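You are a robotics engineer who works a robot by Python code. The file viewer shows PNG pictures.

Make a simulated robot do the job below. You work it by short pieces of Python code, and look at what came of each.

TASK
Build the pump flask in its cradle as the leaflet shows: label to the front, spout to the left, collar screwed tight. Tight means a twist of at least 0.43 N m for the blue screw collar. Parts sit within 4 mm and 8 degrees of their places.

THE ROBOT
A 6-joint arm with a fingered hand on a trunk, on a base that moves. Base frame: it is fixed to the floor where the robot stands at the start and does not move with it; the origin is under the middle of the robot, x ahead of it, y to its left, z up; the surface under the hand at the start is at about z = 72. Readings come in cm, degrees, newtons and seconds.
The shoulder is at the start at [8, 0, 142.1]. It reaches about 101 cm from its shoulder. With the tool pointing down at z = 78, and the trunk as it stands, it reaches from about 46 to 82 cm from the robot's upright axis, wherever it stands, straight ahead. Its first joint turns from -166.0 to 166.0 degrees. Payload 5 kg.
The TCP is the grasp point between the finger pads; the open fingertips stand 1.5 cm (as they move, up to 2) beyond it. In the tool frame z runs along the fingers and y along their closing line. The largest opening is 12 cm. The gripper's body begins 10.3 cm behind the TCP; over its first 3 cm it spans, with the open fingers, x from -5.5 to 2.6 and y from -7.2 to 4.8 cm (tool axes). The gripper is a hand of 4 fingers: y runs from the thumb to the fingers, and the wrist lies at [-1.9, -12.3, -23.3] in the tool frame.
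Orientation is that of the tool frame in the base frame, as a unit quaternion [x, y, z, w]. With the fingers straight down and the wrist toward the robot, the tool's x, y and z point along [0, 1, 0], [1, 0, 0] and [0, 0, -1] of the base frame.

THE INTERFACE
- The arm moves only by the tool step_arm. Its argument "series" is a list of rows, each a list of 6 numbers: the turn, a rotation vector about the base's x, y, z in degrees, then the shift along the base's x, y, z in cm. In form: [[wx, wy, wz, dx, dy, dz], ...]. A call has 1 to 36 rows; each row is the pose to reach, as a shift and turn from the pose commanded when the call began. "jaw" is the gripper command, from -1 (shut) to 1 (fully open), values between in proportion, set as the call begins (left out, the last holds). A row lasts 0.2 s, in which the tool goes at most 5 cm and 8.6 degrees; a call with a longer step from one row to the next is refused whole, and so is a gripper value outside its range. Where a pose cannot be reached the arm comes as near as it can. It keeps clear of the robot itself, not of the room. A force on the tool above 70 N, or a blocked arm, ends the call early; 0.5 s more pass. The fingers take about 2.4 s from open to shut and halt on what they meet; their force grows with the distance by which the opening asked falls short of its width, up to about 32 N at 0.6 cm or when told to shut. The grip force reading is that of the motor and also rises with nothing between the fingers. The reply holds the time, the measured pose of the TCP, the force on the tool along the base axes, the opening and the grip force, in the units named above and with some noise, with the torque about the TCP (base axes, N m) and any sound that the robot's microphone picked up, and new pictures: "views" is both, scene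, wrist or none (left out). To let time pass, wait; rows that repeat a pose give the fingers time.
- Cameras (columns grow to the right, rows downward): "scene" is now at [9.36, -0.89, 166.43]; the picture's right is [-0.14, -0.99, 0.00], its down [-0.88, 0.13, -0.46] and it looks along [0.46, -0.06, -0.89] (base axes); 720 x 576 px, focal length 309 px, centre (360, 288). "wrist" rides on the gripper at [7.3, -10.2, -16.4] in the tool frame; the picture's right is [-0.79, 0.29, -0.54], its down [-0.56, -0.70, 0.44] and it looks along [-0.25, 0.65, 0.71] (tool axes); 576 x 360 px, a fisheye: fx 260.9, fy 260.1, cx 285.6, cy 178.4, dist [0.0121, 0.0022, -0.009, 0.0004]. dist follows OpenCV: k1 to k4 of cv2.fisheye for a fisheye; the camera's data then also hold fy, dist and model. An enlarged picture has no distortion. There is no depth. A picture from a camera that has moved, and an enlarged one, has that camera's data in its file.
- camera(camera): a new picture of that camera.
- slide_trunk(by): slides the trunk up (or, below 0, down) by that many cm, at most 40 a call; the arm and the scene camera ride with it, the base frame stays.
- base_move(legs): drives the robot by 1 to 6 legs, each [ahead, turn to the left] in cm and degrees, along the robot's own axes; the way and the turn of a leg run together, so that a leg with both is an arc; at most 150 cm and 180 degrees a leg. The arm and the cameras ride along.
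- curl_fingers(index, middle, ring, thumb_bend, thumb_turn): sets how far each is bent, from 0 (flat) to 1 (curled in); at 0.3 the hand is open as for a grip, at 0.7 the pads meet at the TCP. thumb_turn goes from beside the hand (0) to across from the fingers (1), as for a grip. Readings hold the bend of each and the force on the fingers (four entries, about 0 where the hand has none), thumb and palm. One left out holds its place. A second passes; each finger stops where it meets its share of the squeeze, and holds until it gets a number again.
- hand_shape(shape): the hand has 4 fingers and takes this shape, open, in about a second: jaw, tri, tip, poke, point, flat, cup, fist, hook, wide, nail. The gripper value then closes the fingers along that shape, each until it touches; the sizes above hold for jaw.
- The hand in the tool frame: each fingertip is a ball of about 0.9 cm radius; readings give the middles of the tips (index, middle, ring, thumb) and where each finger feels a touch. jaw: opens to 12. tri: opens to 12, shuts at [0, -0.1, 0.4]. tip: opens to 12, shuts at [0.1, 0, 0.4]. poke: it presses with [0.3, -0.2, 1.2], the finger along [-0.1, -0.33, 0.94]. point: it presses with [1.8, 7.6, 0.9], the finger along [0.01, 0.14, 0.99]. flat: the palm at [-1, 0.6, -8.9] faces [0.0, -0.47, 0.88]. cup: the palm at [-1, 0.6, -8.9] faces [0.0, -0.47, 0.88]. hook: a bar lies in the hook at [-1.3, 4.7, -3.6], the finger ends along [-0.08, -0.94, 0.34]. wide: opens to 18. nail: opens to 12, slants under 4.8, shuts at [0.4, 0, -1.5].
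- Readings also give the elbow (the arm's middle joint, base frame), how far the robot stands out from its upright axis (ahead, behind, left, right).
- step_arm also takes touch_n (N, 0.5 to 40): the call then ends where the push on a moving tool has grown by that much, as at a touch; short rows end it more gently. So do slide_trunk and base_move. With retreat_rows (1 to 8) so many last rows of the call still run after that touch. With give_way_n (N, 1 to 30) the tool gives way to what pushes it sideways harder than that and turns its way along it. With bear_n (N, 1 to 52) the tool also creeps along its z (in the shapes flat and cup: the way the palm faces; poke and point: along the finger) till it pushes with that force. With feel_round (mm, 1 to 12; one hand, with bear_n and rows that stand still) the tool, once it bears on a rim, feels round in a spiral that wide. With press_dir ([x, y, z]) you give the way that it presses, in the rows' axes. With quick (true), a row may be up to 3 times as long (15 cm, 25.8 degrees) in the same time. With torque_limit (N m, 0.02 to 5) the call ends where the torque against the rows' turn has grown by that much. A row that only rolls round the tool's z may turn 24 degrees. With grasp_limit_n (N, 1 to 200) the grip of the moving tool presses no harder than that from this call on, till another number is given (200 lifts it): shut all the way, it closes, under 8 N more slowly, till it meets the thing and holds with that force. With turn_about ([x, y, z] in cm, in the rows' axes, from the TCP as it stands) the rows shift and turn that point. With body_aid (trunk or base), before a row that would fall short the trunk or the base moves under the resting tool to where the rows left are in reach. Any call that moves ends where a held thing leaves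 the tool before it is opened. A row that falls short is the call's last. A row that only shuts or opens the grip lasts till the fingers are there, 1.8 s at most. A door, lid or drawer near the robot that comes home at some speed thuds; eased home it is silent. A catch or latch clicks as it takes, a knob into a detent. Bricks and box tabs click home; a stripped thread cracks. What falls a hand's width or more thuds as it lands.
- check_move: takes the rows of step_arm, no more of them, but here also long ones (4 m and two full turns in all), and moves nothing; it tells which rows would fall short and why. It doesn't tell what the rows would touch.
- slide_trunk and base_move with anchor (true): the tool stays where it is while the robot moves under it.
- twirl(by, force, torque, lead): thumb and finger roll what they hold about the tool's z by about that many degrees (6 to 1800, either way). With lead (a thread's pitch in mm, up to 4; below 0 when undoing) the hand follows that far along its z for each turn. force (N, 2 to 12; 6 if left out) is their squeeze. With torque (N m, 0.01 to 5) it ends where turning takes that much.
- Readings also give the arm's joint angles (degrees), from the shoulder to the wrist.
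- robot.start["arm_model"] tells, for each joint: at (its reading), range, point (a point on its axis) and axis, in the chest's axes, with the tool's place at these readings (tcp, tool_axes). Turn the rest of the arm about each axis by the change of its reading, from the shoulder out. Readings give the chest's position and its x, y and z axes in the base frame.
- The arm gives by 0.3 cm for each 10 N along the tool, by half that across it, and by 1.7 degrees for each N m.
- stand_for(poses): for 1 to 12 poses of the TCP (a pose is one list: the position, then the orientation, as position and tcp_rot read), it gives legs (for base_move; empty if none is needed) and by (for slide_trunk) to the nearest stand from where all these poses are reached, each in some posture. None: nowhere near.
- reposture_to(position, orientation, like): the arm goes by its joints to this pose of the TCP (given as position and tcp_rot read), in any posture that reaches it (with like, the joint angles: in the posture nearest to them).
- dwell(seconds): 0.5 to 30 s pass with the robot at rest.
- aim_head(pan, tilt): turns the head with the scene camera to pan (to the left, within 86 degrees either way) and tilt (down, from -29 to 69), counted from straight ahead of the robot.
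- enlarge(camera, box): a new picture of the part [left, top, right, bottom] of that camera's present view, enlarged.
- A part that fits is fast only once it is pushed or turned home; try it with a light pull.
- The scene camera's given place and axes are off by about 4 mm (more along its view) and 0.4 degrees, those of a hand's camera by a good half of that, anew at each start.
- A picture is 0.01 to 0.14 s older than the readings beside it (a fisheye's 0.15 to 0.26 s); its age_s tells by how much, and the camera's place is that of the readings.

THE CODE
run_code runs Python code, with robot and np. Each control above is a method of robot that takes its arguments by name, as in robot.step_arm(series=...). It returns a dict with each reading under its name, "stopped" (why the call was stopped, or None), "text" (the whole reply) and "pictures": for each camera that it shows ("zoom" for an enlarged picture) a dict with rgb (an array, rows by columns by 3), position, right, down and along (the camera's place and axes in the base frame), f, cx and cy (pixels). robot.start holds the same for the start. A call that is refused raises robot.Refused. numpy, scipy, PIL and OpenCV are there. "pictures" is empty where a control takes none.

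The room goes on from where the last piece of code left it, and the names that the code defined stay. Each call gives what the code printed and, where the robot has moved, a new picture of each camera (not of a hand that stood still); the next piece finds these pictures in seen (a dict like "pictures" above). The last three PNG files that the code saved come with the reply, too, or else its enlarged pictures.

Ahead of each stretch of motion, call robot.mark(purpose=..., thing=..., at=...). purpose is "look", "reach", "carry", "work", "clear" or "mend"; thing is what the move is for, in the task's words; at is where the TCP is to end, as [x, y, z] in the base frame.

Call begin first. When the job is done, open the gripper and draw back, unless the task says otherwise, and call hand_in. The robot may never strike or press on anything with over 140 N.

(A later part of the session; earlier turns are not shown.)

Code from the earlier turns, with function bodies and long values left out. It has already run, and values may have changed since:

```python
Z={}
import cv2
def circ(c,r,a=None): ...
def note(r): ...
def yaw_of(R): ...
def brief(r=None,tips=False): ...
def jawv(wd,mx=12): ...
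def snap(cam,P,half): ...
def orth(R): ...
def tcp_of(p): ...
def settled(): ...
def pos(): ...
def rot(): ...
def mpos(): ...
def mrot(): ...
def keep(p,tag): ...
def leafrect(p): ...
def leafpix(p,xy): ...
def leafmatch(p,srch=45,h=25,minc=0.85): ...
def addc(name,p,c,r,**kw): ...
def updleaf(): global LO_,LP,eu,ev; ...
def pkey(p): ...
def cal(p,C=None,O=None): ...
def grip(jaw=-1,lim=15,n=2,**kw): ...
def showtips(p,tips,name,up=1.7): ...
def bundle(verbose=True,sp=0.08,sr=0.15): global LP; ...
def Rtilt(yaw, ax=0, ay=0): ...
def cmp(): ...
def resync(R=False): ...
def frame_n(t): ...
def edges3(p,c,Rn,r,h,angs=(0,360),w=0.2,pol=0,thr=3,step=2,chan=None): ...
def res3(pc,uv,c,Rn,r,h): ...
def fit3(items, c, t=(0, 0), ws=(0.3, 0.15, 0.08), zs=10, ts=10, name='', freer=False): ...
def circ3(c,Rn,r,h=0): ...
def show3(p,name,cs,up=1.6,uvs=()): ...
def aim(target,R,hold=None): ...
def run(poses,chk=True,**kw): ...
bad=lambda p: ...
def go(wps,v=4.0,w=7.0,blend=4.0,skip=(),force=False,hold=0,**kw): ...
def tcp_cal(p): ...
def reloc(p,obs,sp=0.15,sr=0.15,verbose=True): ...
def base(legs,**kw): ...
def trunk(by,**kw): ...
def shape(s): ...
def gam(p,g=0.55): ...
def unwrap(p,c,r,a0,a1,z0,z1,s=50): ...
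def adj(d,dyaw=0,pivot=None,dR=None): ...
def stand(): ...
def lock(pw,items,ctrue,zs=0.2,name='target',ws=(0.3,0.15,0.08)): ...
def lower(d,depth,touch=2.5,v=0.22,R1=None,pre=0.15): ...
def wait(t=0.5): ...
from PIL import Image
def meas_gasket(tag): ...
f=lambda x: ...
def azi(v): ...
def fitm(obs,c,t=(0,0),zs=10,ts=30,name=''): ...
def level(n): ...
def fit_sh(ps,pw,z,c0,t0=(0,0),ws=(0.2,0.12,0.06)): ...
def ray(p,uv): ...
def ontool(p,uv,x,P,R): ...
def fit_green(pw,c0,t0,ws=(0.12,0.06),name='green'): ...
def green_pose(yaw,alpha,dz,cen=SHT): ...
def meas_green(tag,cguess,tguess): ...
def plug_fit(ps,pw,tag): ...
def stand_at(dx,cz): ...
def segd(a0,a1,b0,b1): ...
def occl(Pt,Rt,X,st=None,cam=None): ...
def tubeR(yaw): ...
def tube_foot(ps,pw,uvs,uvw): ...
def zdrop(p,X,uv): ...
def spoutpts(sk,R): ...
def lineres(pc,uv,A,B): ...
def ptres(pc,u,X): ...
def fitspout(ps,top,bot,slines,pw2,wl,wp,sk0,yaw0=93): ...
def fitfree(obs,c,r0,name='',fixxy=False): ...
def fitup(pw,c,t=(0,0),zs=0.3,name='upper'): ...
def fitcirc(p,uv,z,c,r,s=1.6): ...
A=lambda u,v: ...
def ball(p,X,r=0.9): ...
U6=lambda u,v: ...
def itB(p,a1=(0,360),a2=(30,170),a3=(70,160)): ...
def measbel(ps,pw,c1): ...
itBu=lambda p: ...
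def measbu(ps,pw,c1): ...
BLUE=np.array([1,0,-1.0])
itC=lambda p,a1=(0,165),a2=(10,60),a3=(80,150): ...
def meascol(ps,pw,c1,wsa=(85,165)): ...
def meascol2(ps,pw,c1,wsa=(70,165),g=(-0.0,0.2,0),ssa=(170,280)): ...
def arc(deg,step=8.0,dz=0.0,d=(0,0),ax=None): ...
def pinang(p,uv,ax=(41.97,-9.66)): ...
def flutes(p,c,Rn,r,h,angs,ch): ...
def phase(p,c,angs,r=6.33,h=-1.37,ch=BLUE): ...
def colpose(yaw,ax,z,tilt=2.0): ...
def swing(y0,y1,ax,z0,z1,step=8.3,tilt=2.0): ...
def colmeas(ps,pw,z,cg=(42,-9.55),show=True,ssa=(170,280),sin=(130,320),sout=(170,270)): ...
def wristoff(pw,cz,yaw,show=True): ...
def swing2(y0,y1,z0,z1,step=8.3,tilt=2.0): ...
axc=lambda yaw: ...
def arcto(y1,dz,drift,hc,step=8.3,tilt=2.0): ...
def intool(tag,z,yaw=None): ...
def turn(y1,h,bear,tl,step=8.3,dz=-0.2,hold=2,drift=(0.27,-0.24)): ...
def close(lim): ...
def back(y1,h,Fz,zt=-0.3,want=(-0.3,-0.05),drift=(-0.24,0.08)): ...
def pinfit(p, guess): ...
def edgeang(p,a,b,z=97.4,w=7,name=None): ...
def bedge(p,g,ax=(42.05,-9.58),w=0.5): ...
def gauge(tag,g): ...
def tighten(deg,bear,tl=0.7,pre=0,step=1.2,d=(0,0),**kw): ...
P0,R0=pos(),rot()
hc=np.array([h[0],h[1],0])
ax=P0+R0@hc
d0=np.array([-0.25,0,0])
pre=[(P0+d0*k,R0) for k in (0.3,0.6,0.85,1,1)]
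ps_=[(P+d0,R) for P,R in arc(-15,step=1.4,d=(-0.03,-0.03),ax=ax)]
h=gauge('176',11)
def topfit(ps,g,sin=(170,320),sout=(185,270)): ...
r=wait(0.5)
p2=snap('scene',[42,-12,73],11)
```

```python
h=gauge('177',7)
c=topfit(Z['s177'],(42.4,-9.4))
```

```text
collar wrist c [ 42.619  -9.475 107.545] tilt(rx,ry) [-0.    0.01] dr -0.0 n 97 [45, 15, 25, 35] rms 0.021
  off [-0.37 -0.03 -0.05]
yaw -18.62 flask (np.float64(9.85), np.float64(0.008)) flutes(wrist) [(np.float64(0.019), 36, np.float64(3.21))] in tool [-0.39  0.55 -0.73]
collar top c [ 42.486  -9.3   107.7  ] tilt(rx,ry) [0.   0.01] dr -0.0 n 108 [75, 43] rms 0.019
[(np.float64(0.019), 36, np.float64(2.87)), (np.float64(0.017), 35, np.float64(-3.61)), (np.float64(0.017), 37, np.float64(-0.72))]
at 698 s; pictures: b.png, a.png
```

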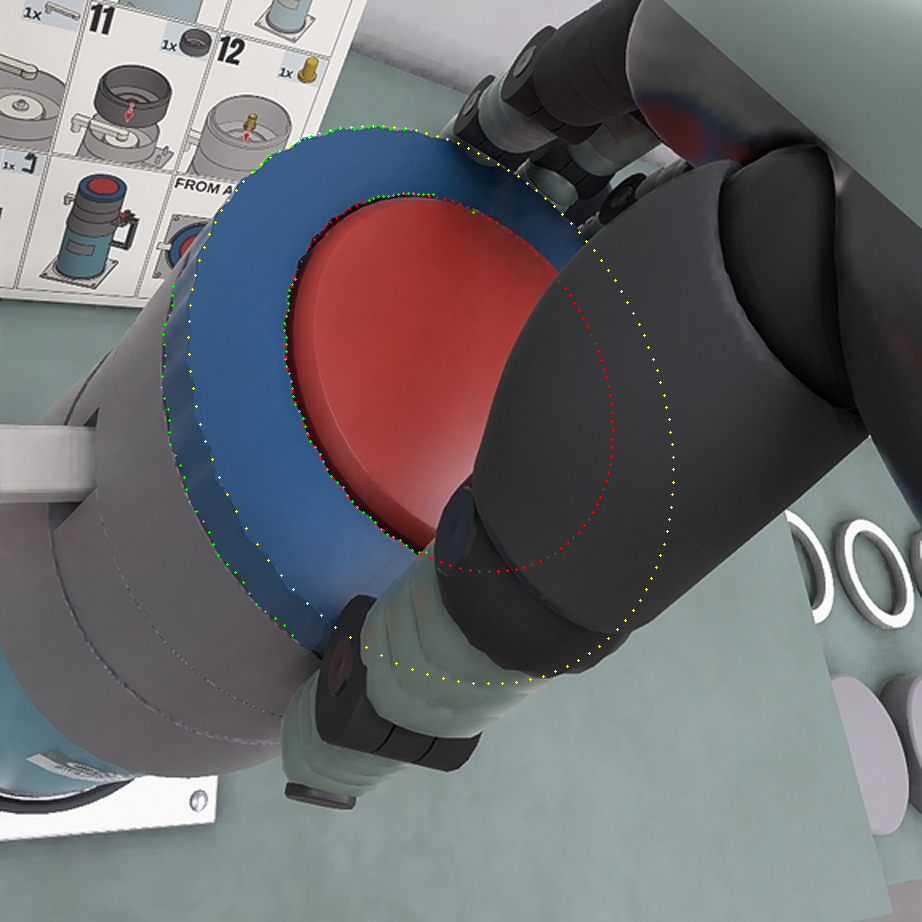

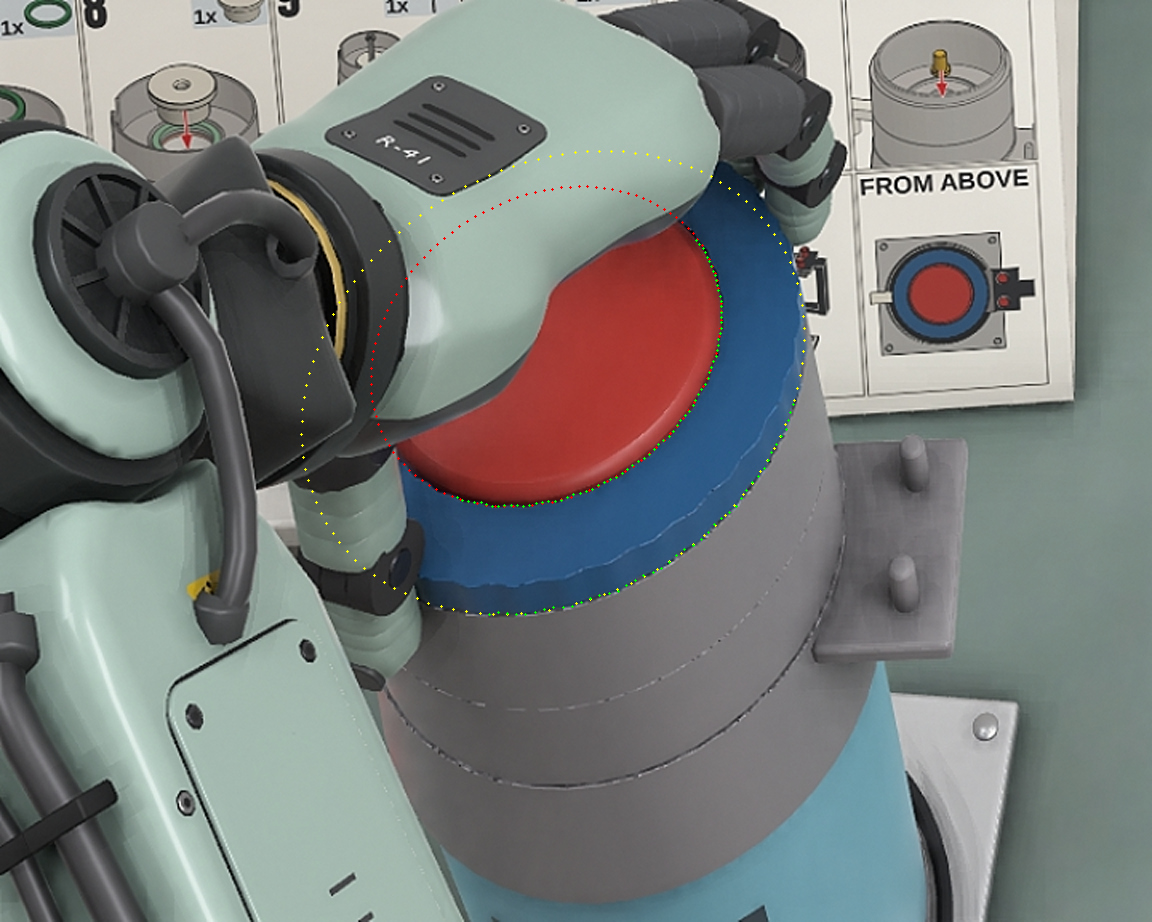

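```python
resync(R=True)
P0,R0=pos(),rot();d0=np.array([-0.45,-0.3,0.2])
robot.mark(purpose='work',thing='blue screw collar',at=[float(x) for x in P0+d0])
r=run([(P0+d0*k,R0) for k in (0.25,0.55,0.85,1,1)],chk=False);brief(r)
h=gauge('178',9)
back(10,h,r['ft_force'][2],zt=0.12,want=(-0.3,0.1))
r=close(14)
h=gauge('179',9);c=topfit(Z['s179'],(42.1,-9.6),sin=(215,320),sout=(205,270))
```

```text
t698.8 p[42.0, -8.96, 106.79] yaw-18.7 zax[ 3.4 -0.1] F[-0.6, 0.3, 4.5] T[0.01, 0.03, 0.09] w11.62 gf32.5 ff[23.1, 11.6, 4.8, 0.1, 39.2, 0.0] stop=None
   > touch: [[1.02, 6.48, -0.61], [-1.32, 6.55, 0.37], [-3.25, 5.89, 0.03], [-0.58, -5.92, -1.32]]
   > joints allow a turn about the tool's z of: [30.0, -140.0]
collar wrist c [ 42.155  -9.499 107.515] tilt(rx,ry) [-0.  0.] dr -0.0 n 102 [45, 15, 25, 35] rms 0.02
  off [ 0.1  -0.   -0.02]
yaw -18.9 flask (np.float64(9.82), np.float64(0.006)) flutes(wrist) [(np.float64(0.02), 36, np.float64(2.91))] in tool [-0.35  0.53 -0.83]
n 5 joint margin (np.float64(19.4), 0, [-28.0, 8.0, 0.0, 113.0, -33.0, -96.0, 48.0]) arm clear (np.float64(14.7), 0, 'palm', 'spoutbar') open-finger clear (np.float64(7.3), 0, 'bracket')
t702.9 p[42.28, -9.3, 107.47] yaw10.1 zax[ 1.9 -0.2] F[0.4, 0.2, 0.0] T[0.01, -0.02, -0.05] w14.57 gf0.0 ff[0.0, 0.1, 0.0, 0.1, 0.0, 0.0] stop=None
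   > joints allow a turn about the tool's z of: [60.0, -110.0]
t704.8 p[42.28, -9.31, 107.53] yaw10.0 zax[ 2.1 -0.1] F[-0.8, -0.7, 0.1] T[0.05, -0.06, 0.01] w12.31 gf13.8 ff[8.0, 4.4, 0.0, 0.1, 13.0, 0.0] stop=None
   tips [[0.85, 6.92, 0.49], [-1.38, 6.8, 0.57], [-3.54, 6.37, -0.01], [0.01, -7.2, 0.12]] bend [0.3, 0.31, 0.34, 0.37, 0.97]
   > mean force: [-0.05, 0.2, 0.36]
   > touch: [[0.68, 6.15, 0.08], [-1.41, 6.12, 0.44], -, [-0.01, -6.44, -0.29]]
   > joints allow a turn about the tool's z of: [60.0, -110.0]
collar wrist c [ 42.132  -9.557 107.716] tilt(rx,ry) [-0. -0.] dr 0.0 n 116 [45, 23, 25, 35] rms 0.021
  off [ 0.12  0.06 -0.22]
yaw 9.98 flask (np.float64(9.94), np.float64(0.003)) flutes(wrist) [(np.float64(0.02), 36, np.float64(2.91))] in tool [-0.12  0.04 -0.03]
collar top c [ 42.075  -9.528 107.7  ] tilt(rx,ry) [0. 0.] dr -0.0 n 75 [51, 30] rms 0.018
[(np.float64(0.019), 36, np.float64(3.05)), (np.float64(0.018), 35, np.float64(-3.72)), (np.float64(0.018), 37, np.float64(-0.28))]
at 705 s; pictures: scene, wrist, b.png, a.png
```

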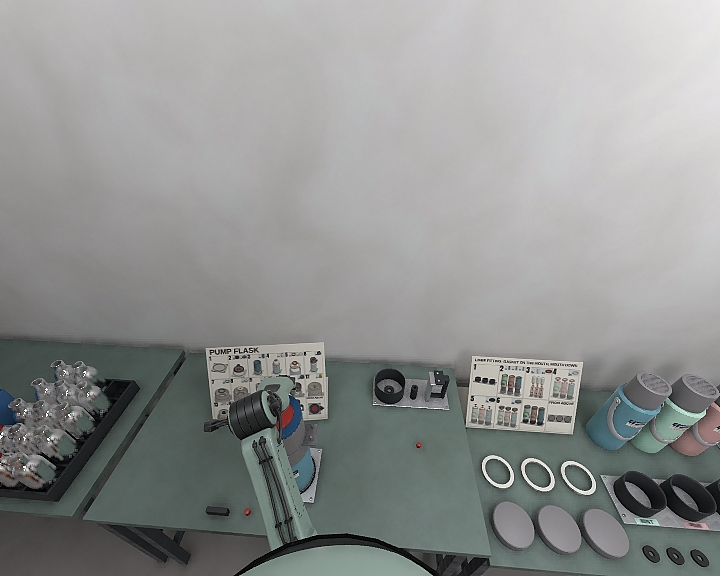

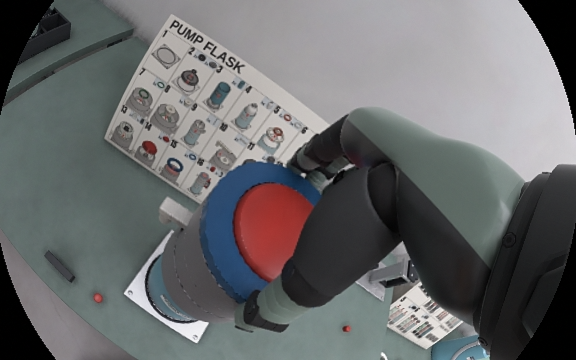

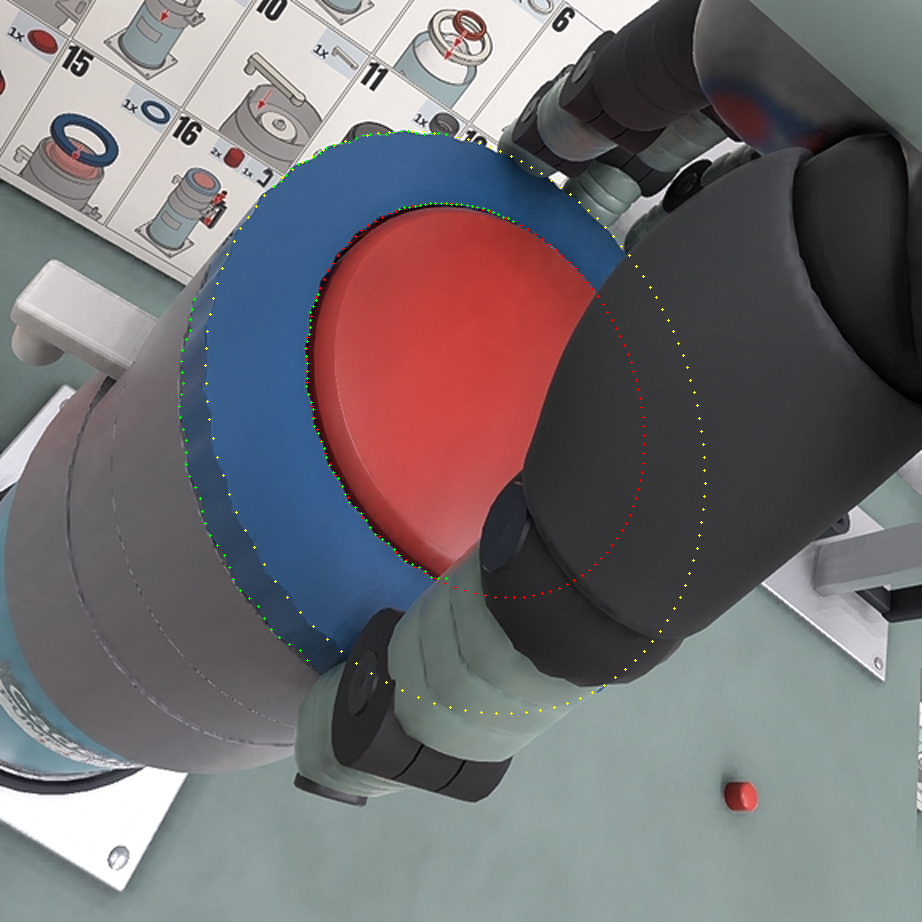

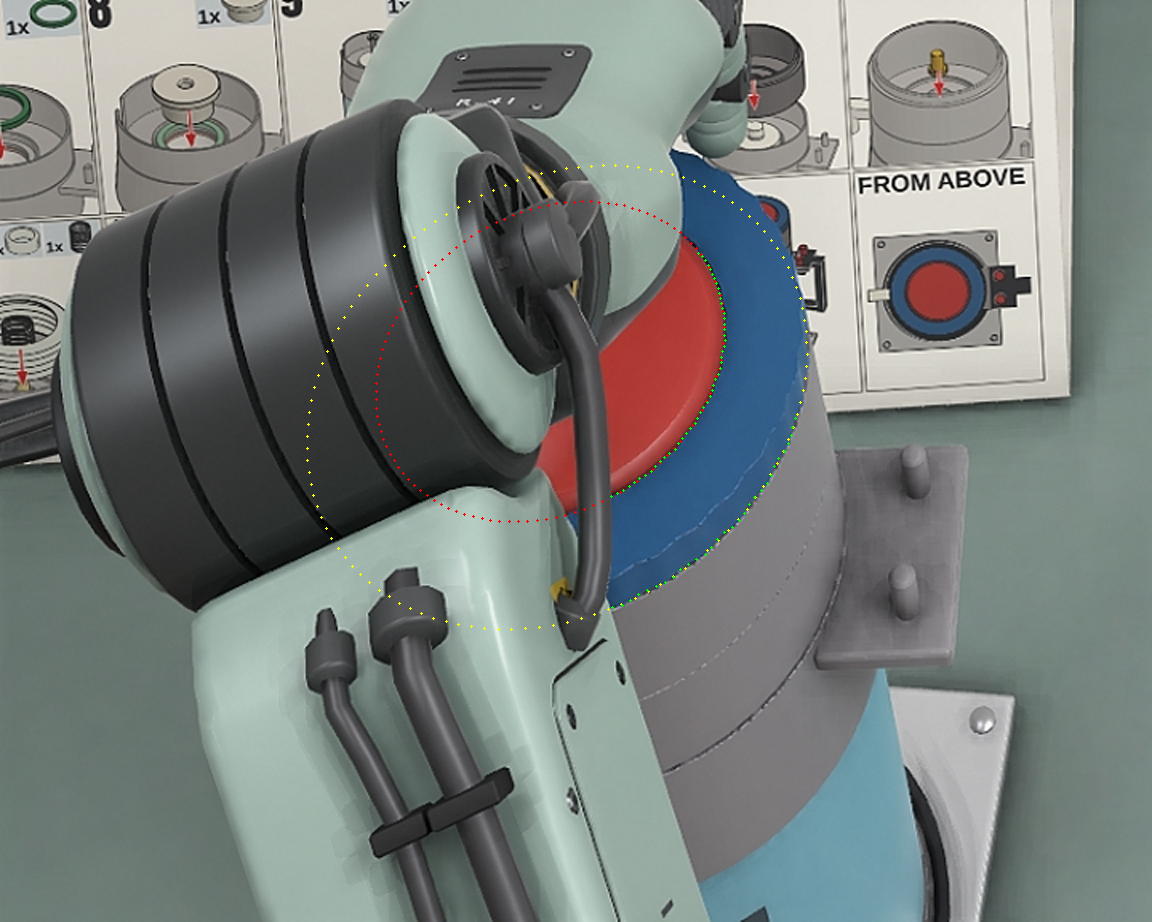

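```python
resync(R=True)
P0,R0=pos(),rot();hc=np.array([h[0]-0.1,h[1]+0.15,0]);ax=P0+R0@hc;d0=np.array([-0.38,-0.1,0])
pre=[(P0+d0*k,R0) for k in (0.1,0.3,0.55,0.8,1,1)]
ps_=[(P+d0,R) for P,R in arc(-14,step=1.7,d=(-0.05,-0.05),ax=ax)]
robot.mark(purpose='work',thing='blue screw collar',at=[float(x) for x in ps_[-1][0]])
r=run(pre+ps_+[ps_[-1]],chk=False,bear_n=39,press_dir=[0,0,-1],torque_limit=0.85,grasp_limit_n=32);brief(r,True)
h=gauge('180',8);c=topfit(Z['s180'],(42.15,-9.55),sin=(190,320),sout=(190,270))
```

```text
t710.0 p[41.95, -9.09, 107.18] yaw-2.6 zax[3.  0.3] F[-2.6, 1.7, 39.1] T[-0.03, 0.01, 0.71] w11.51 gf31.9 ff[24.5, 12.2, 5.5, 0.0, 45.0, 0.1] stop=None
   tips [[0.98, 7.32, 0.27], [-1.24, 7.21, 0.33], [-3.64, 6.52, -0.05], [-0.46, -6.84, 0.26]] bend [0.28, 0.29, 0.33, 0.38, 0.99]
   > touch: [[0.87, 6.58, -0.12], [-1.24, 6.64, 0.25], [-3.17, 5.95, -0.11], [-0.4, -5.98, -0.8]]
   > joints allow a turn about the tool's z of: [50.0, -130.0]
collar wrist c [ 42.289  -9.593 107.592] tilt(rx,ry) [-0.  0.] dr -0.0 n 106 [46, 19, 25, 36] rms 0.021
  off [-0.04  0.09 -0.09]
yaw -2.62 flask (np.float64(8.73), np.float64(0.006)) flutes(wrist) [(np.float64(0.02), 36, np.float64(4.05))] in tool [-0.33  0.48 -0.28]
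collar top c [ 42.158  -9.596 107.7  ] tilt(rx,ry) [0.   0.01] dr -0.0 n 98 [65, 40] rms 0.02
[(np.float64(0.019), 36, np.float64(3.85)), (np.float64(0.017), 37, np.float64(0.24)), (np.float64(0.017), 35, np.float64(-2.62))]
at 710 s; pictures: scene, wrist, b.png, a.png
```

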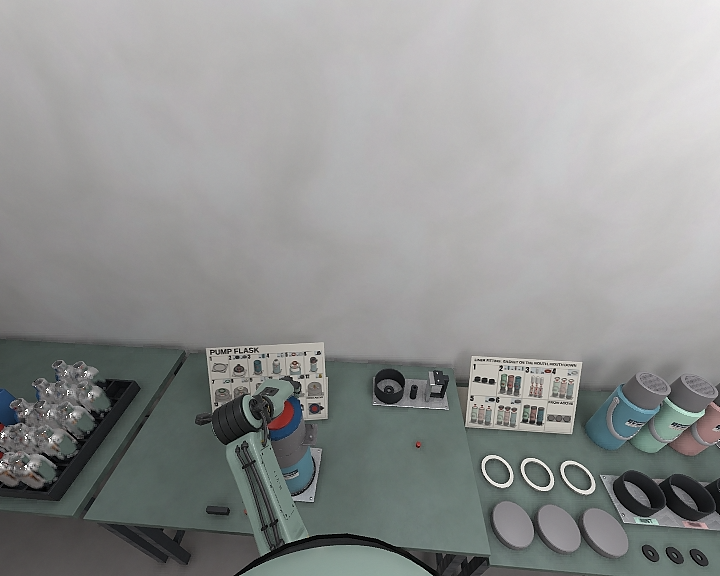

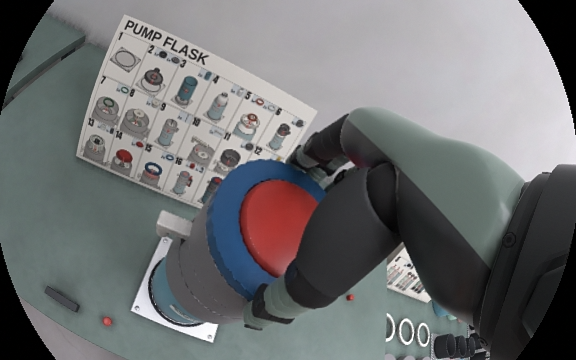

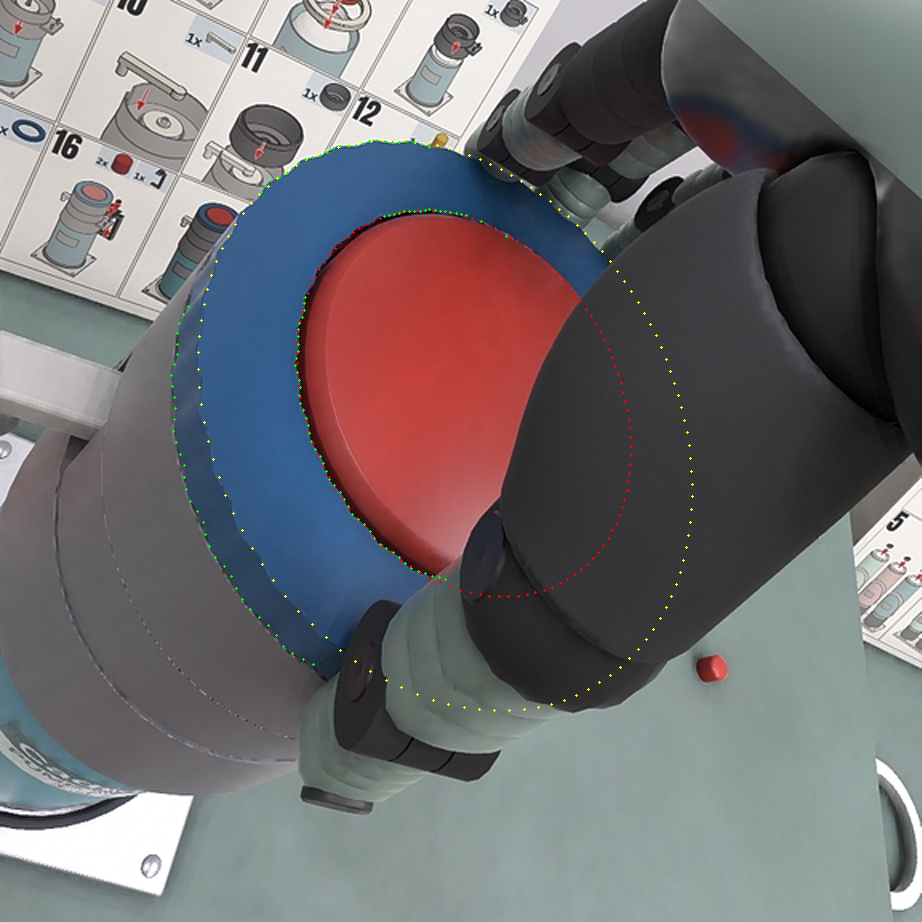

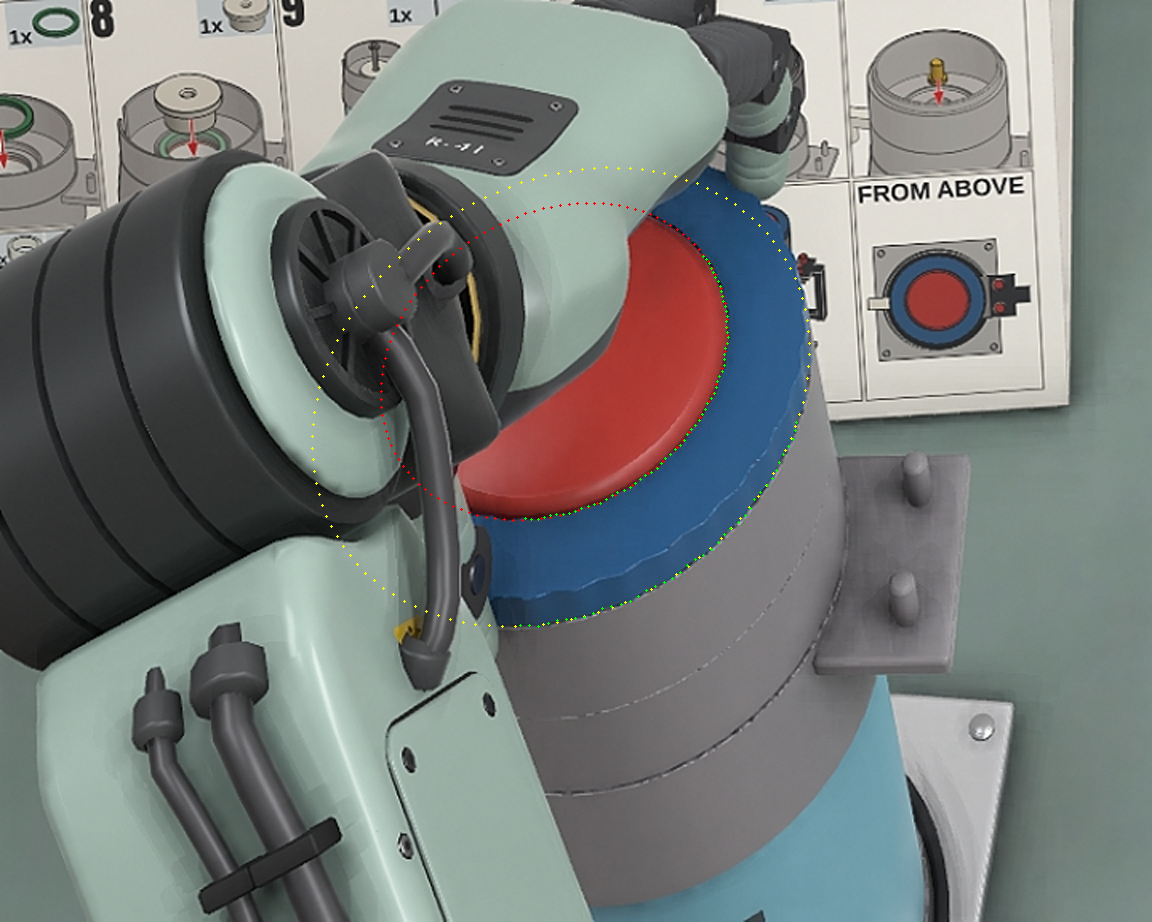

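```python
resync(R=True)
P0,R0=pos(),rot();ax=P0+R0@np.array([h[0]+0.1,h[1],0])
ps_=arc(-2.5,step=0.6,dz=0.88,d=(-0.03,0.15),ax=ax)
robot.mark(purpose='work',thing='pump flask, label to the front',at=[float(x) for x in ps_[-1][0]])
r=run(ps_+[ps_[-1]]*2,chk=False);brief(r,True)
h=gauge('181',5);c=topfit(Z['s181'],(42.1,-9.55),sin=(190,320),sout=(190,270))
```

```text
t711.7 p[41.92, -8.94, 107.2] yaw-5.7 zax[ 3.  -0.1] F[0.6, -0.5, 25.2] T[0.04, -0.08, 0.58] w11.5 gf32.0 ff[23.1, 12.5, 5.7, 0.1, 39.8, 0.1] stop=None
   tips [[0.98, 7.32, 0.27], [-1.24, 7.21, 0.33], [-3.64, 6.52, -0.05], [-0.46, -6.84, 0.26]] bend [0.28, 0.29, 0.33, 0.38, 0.99]
   > mean force: [0.69, -1.61, 25.19]
   > touch: [[0.93, 6.52, -0.17], [-1.29, 6.58, 0.43], [-3.33, 5.98, -0.11], [-0.39, -6.03, -0.73]]
   > joints allow a turn about the tool's z of: [40.0, -130.0]
collar wrist c [ 42.151  -9.539 107.569] tilt(rx,ry) [-0.  0.] dr 0.0 n 104 [45, 21, 25, 35] rms 0.021
  off [ 0.1   0.04 -0.07]
yaw -5.59 flask (np.float64(8.33), np.float64(0.006)) flutes(wrist) [(np.float64(0.02), 36, np.float64(1.07))] in tool [-0.36  0.47 -0.27]
collar top c [ 42.051  -9.493 107.7  ] tilt(rx,ry) [0. 0.] dr -0.0 n 100 [65, 40] rms 0.019
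[(np.float64(0.018), 36, np.float64(0.8)), (np.float64(0.017), 35, np.float64(4.57)), (np.float64(0.017), 37, np.float64(-2.75))]
at 712 s; pictures: scene, wrist, b.png, a.png
```

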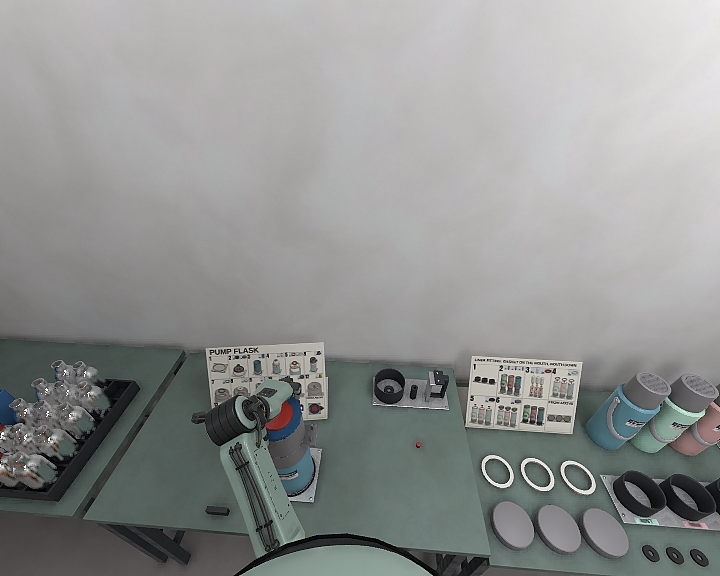

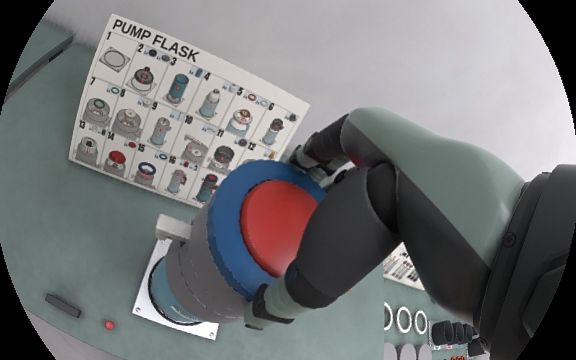

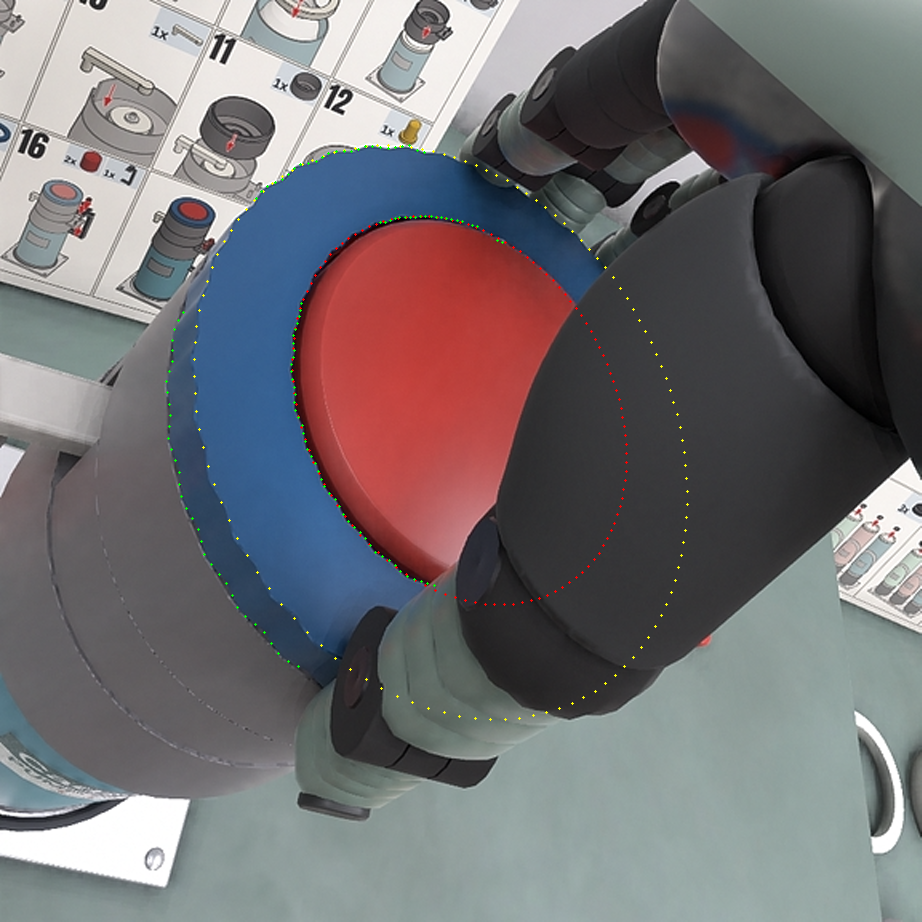

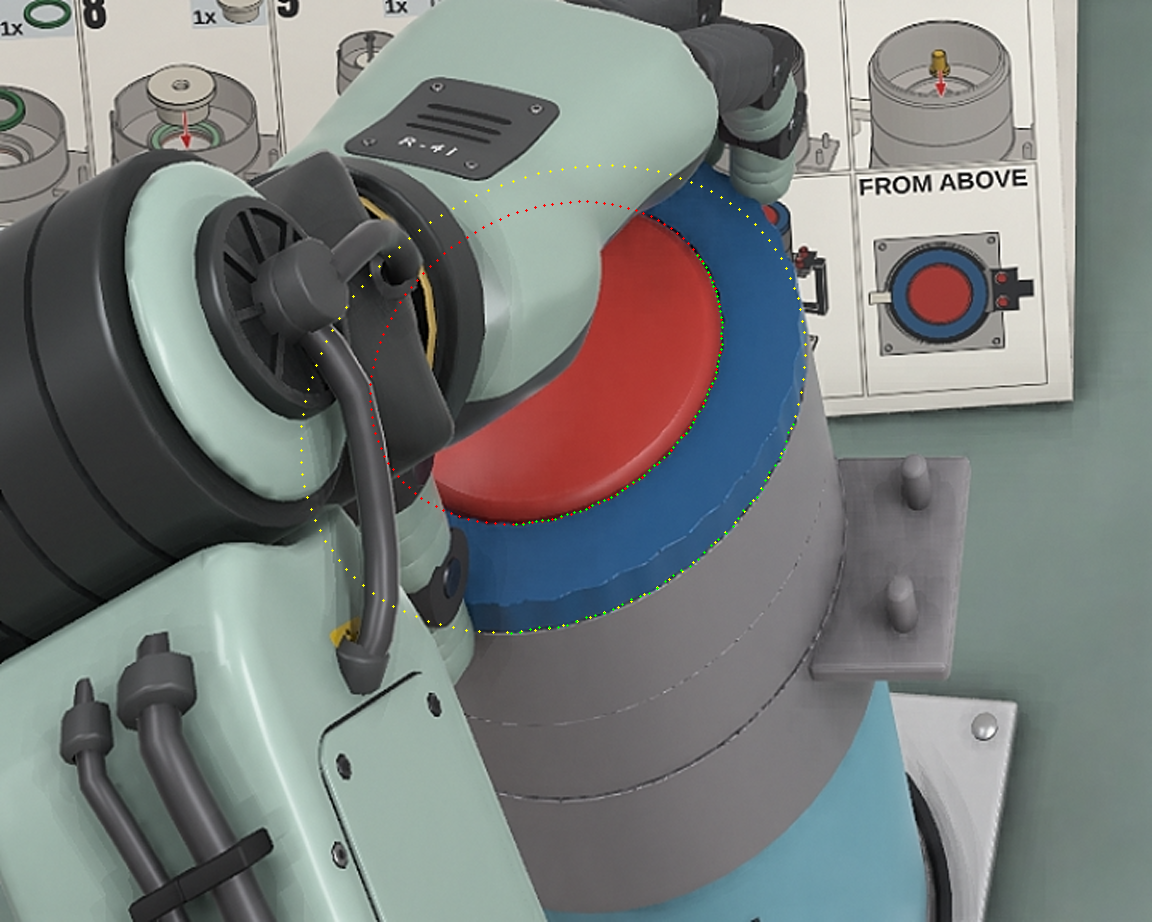

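```python
resync(R=True)
P0,R0=pos(),rot();ax=P0+R0@np.array([h[0],h[1],0]);d0=np.array([-0.05,-0.15,0])
pre=[(P0+d0*k,R0) for k in (0.35,0.7,1)]
ps_=[(P+d0,R) for P,R in arc(-13,step=1.25,d=(-0.05,-0.05),ax=ax)]
robot.mark(purpose='work',thing='blue screw collar',at=[float(x) for x in ps_[-1][0]])
r=run(pre+ps_+[ps_[-1]]*2,chk=False,bear_n=39,press_dir=[0,0,-1],torque_limit=0.5);brief(r,True)
h=gauge('182',7);c=topfit(Z['s182'],(42.1,-9.55),sin=(180,320),sout=(185,270))
```

```text
t716.5 p[42.03, -8.93, 107.14] yaw-18.5 zax[ 3.2 -0.5] F[0.7, 0.2, 37.8] T[-0.05, -0.07, 0.52] w11.5 gf31.6 ff[26.0, 12.0, 5.3, 0.0, 41.7, 0.0] stop=None
   tips [[1.08, 7.26, 0.19], [-1.24, 7.21, 0.33], [-3.64, 6.52, -0.05], [-0.46, -6.84, 0.26]] bend [0.27, 0.29, 0.33, 0.38, 0.99]
   > mean force: [0.01, -0.1, 38.64]
   > touch: [[0.89, 6.63, -0.04], [-1.4, 6.57, 0.26], [-3.29, 5.96, -0.13], [-0.41, -6.04, -0.8]]
   > joints allow a turn about the tool's z of: [30.0, -140.0]
collar wrist c [ 42.113  -9.55  107.579] tilt(rx,ry) [-0.  0.] dr 0.0 n 105 [45, 14, 25, 35] rms 0.021
  off [ 0.14  0.05 -0.08]
yaw -18.51 flask (np.float64(6.76), np.float64(0.008)) flutes(wrist) [(np.float64(0.02), 36, np.float64(-1.83))] in tool [-0.32  0.5  -0.34]
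collar top c [ 42.053  -9.551 107.7  ] tilt(rx,ry) [0. 0.] dr -0.0 n 106 [70, 43] rms 0.02
[(np.float64(0.019), 36, np.float64(-1.94)), (np.float64(0.017), 35, np.float64(1.71)), (np.float64(0.017), 37, np.float64(4.34))]
at 717 s; pictures: scene, wrist, b.png, a.png
```

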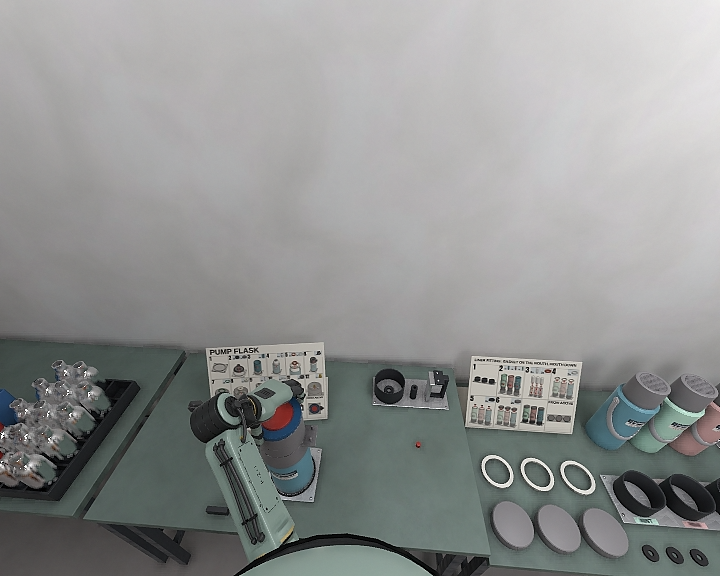

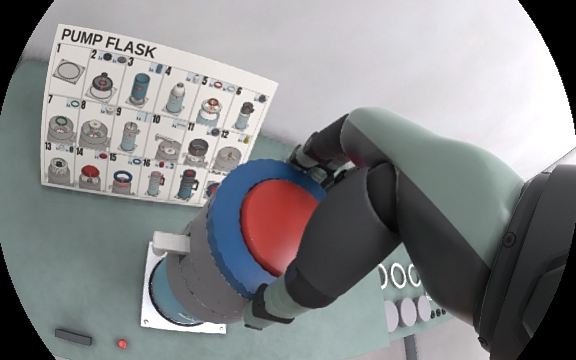

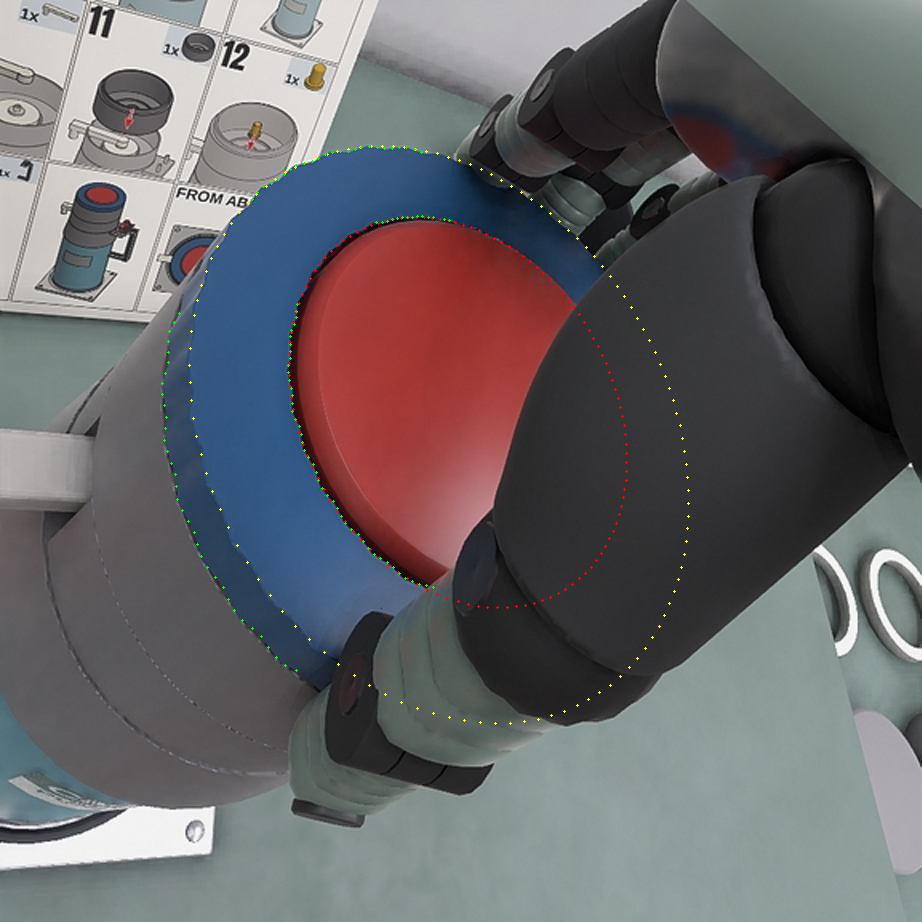

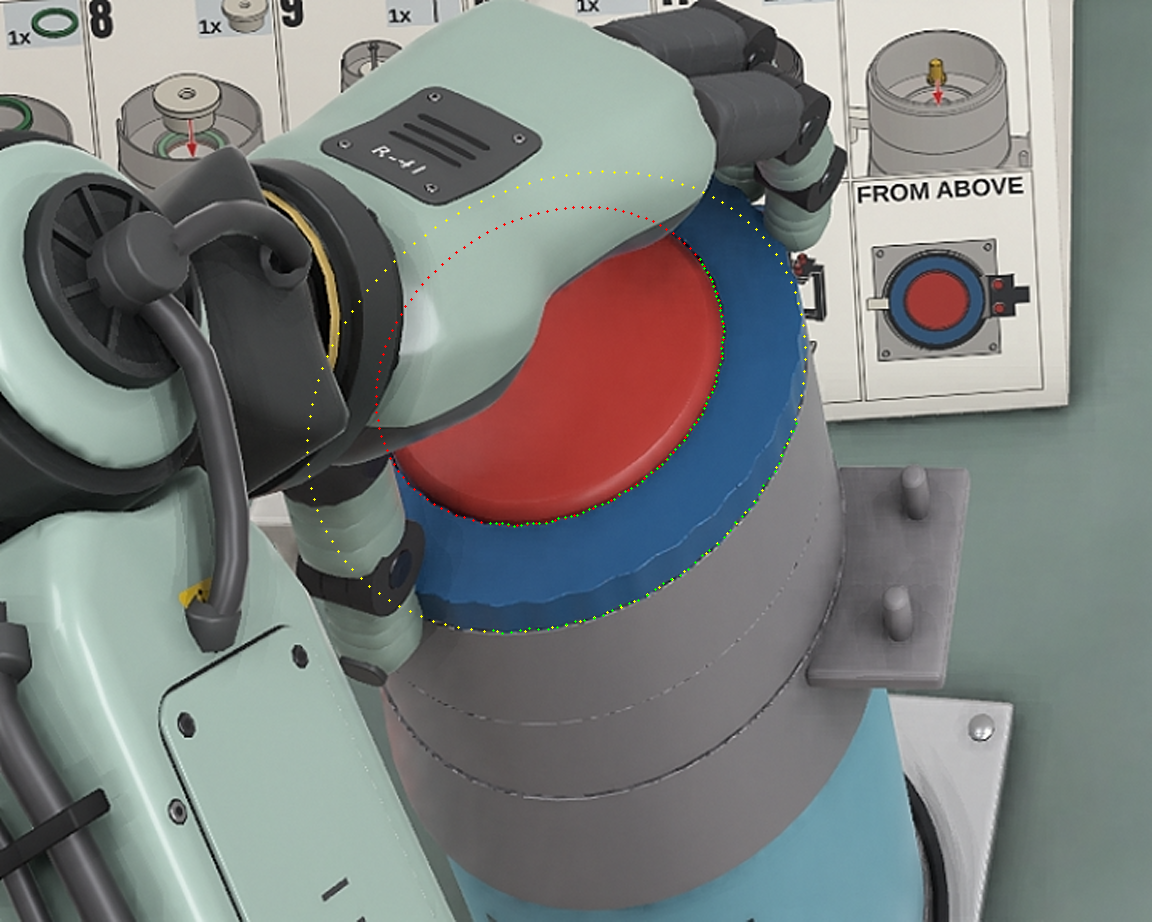

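```python
for i in range(3):
    r=note(robot.dwell(seconds=0.5));print(r['clock'],r['ft_torque'],r['mean force'],[l for l in r['text'].split('\n') if 'heard' in l or 'sound' in l])
h=gauge('183',6);c=topfit(Z['s183'],(42.1,-9.55),sin=(180,320),sout=(185,270))
pa=snap('scene',[38,-14,103],5);pb=snap('wrist',[41.3,-3.5,102],4.5);keep(pa,'s183b');keep(pb,'w183b')
def boost(p,name,k=4):
    im=p['rgb'].astype(float);g=cv2.GaussianBlur(im,(0,0),1.5);lo=cv2.GaussianBlur(im,(0,0),25)
    Image.fromarray(cv2.resize(np.clip(128+(g-lo)*k,0,255).astype(np.uint8),None,fx=1.6,fy=1.6)).save(name)
boost(pa,'a.png',8);show3(pb,'b.png',[]);boost(pb,'c.png',8)
```

```text
717.0 [-0.03, -0.1, 0.44] [0.22, -0.35, 38.94] []
717.5 [-0.08, -0.12, 0.41] [0.13, -0.38, 38.46] []
718.0 [-0.06, -0.06, 0.36] [0.19, -0.33, 38.86] []
collar wrist c [ 42.203  -9.401 107.576] tilt(rx,ry) [-0.  0.] dr -0.0 n 103 [45, 17, 25, 35] rms 0.02
  off [ 0.05 -0.1  -0.08]
yaw -18.82 flask (np.float64(6.47), np.float64(0.006)) flutes(wrist) [(np.float64(0.02), 36, np.float64(-3.06))] in tool [-0.28  0.5  -0.33]
collar top c [ 42.065  -9.544 107.7  ] tilt(rx,ry) [0. 0.] dr -0.0 n 107 [70, 43] rms 0.02
[(np.float64(0.018), 36, np.float64(-3.32)), (np.float64(0.017), 35, np.float64(0.33)), (np.float64(0.017), 37, np.float64(2.96))]
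at 718 s; pictures: scene, wrist, a.png, b.png, c.png
```

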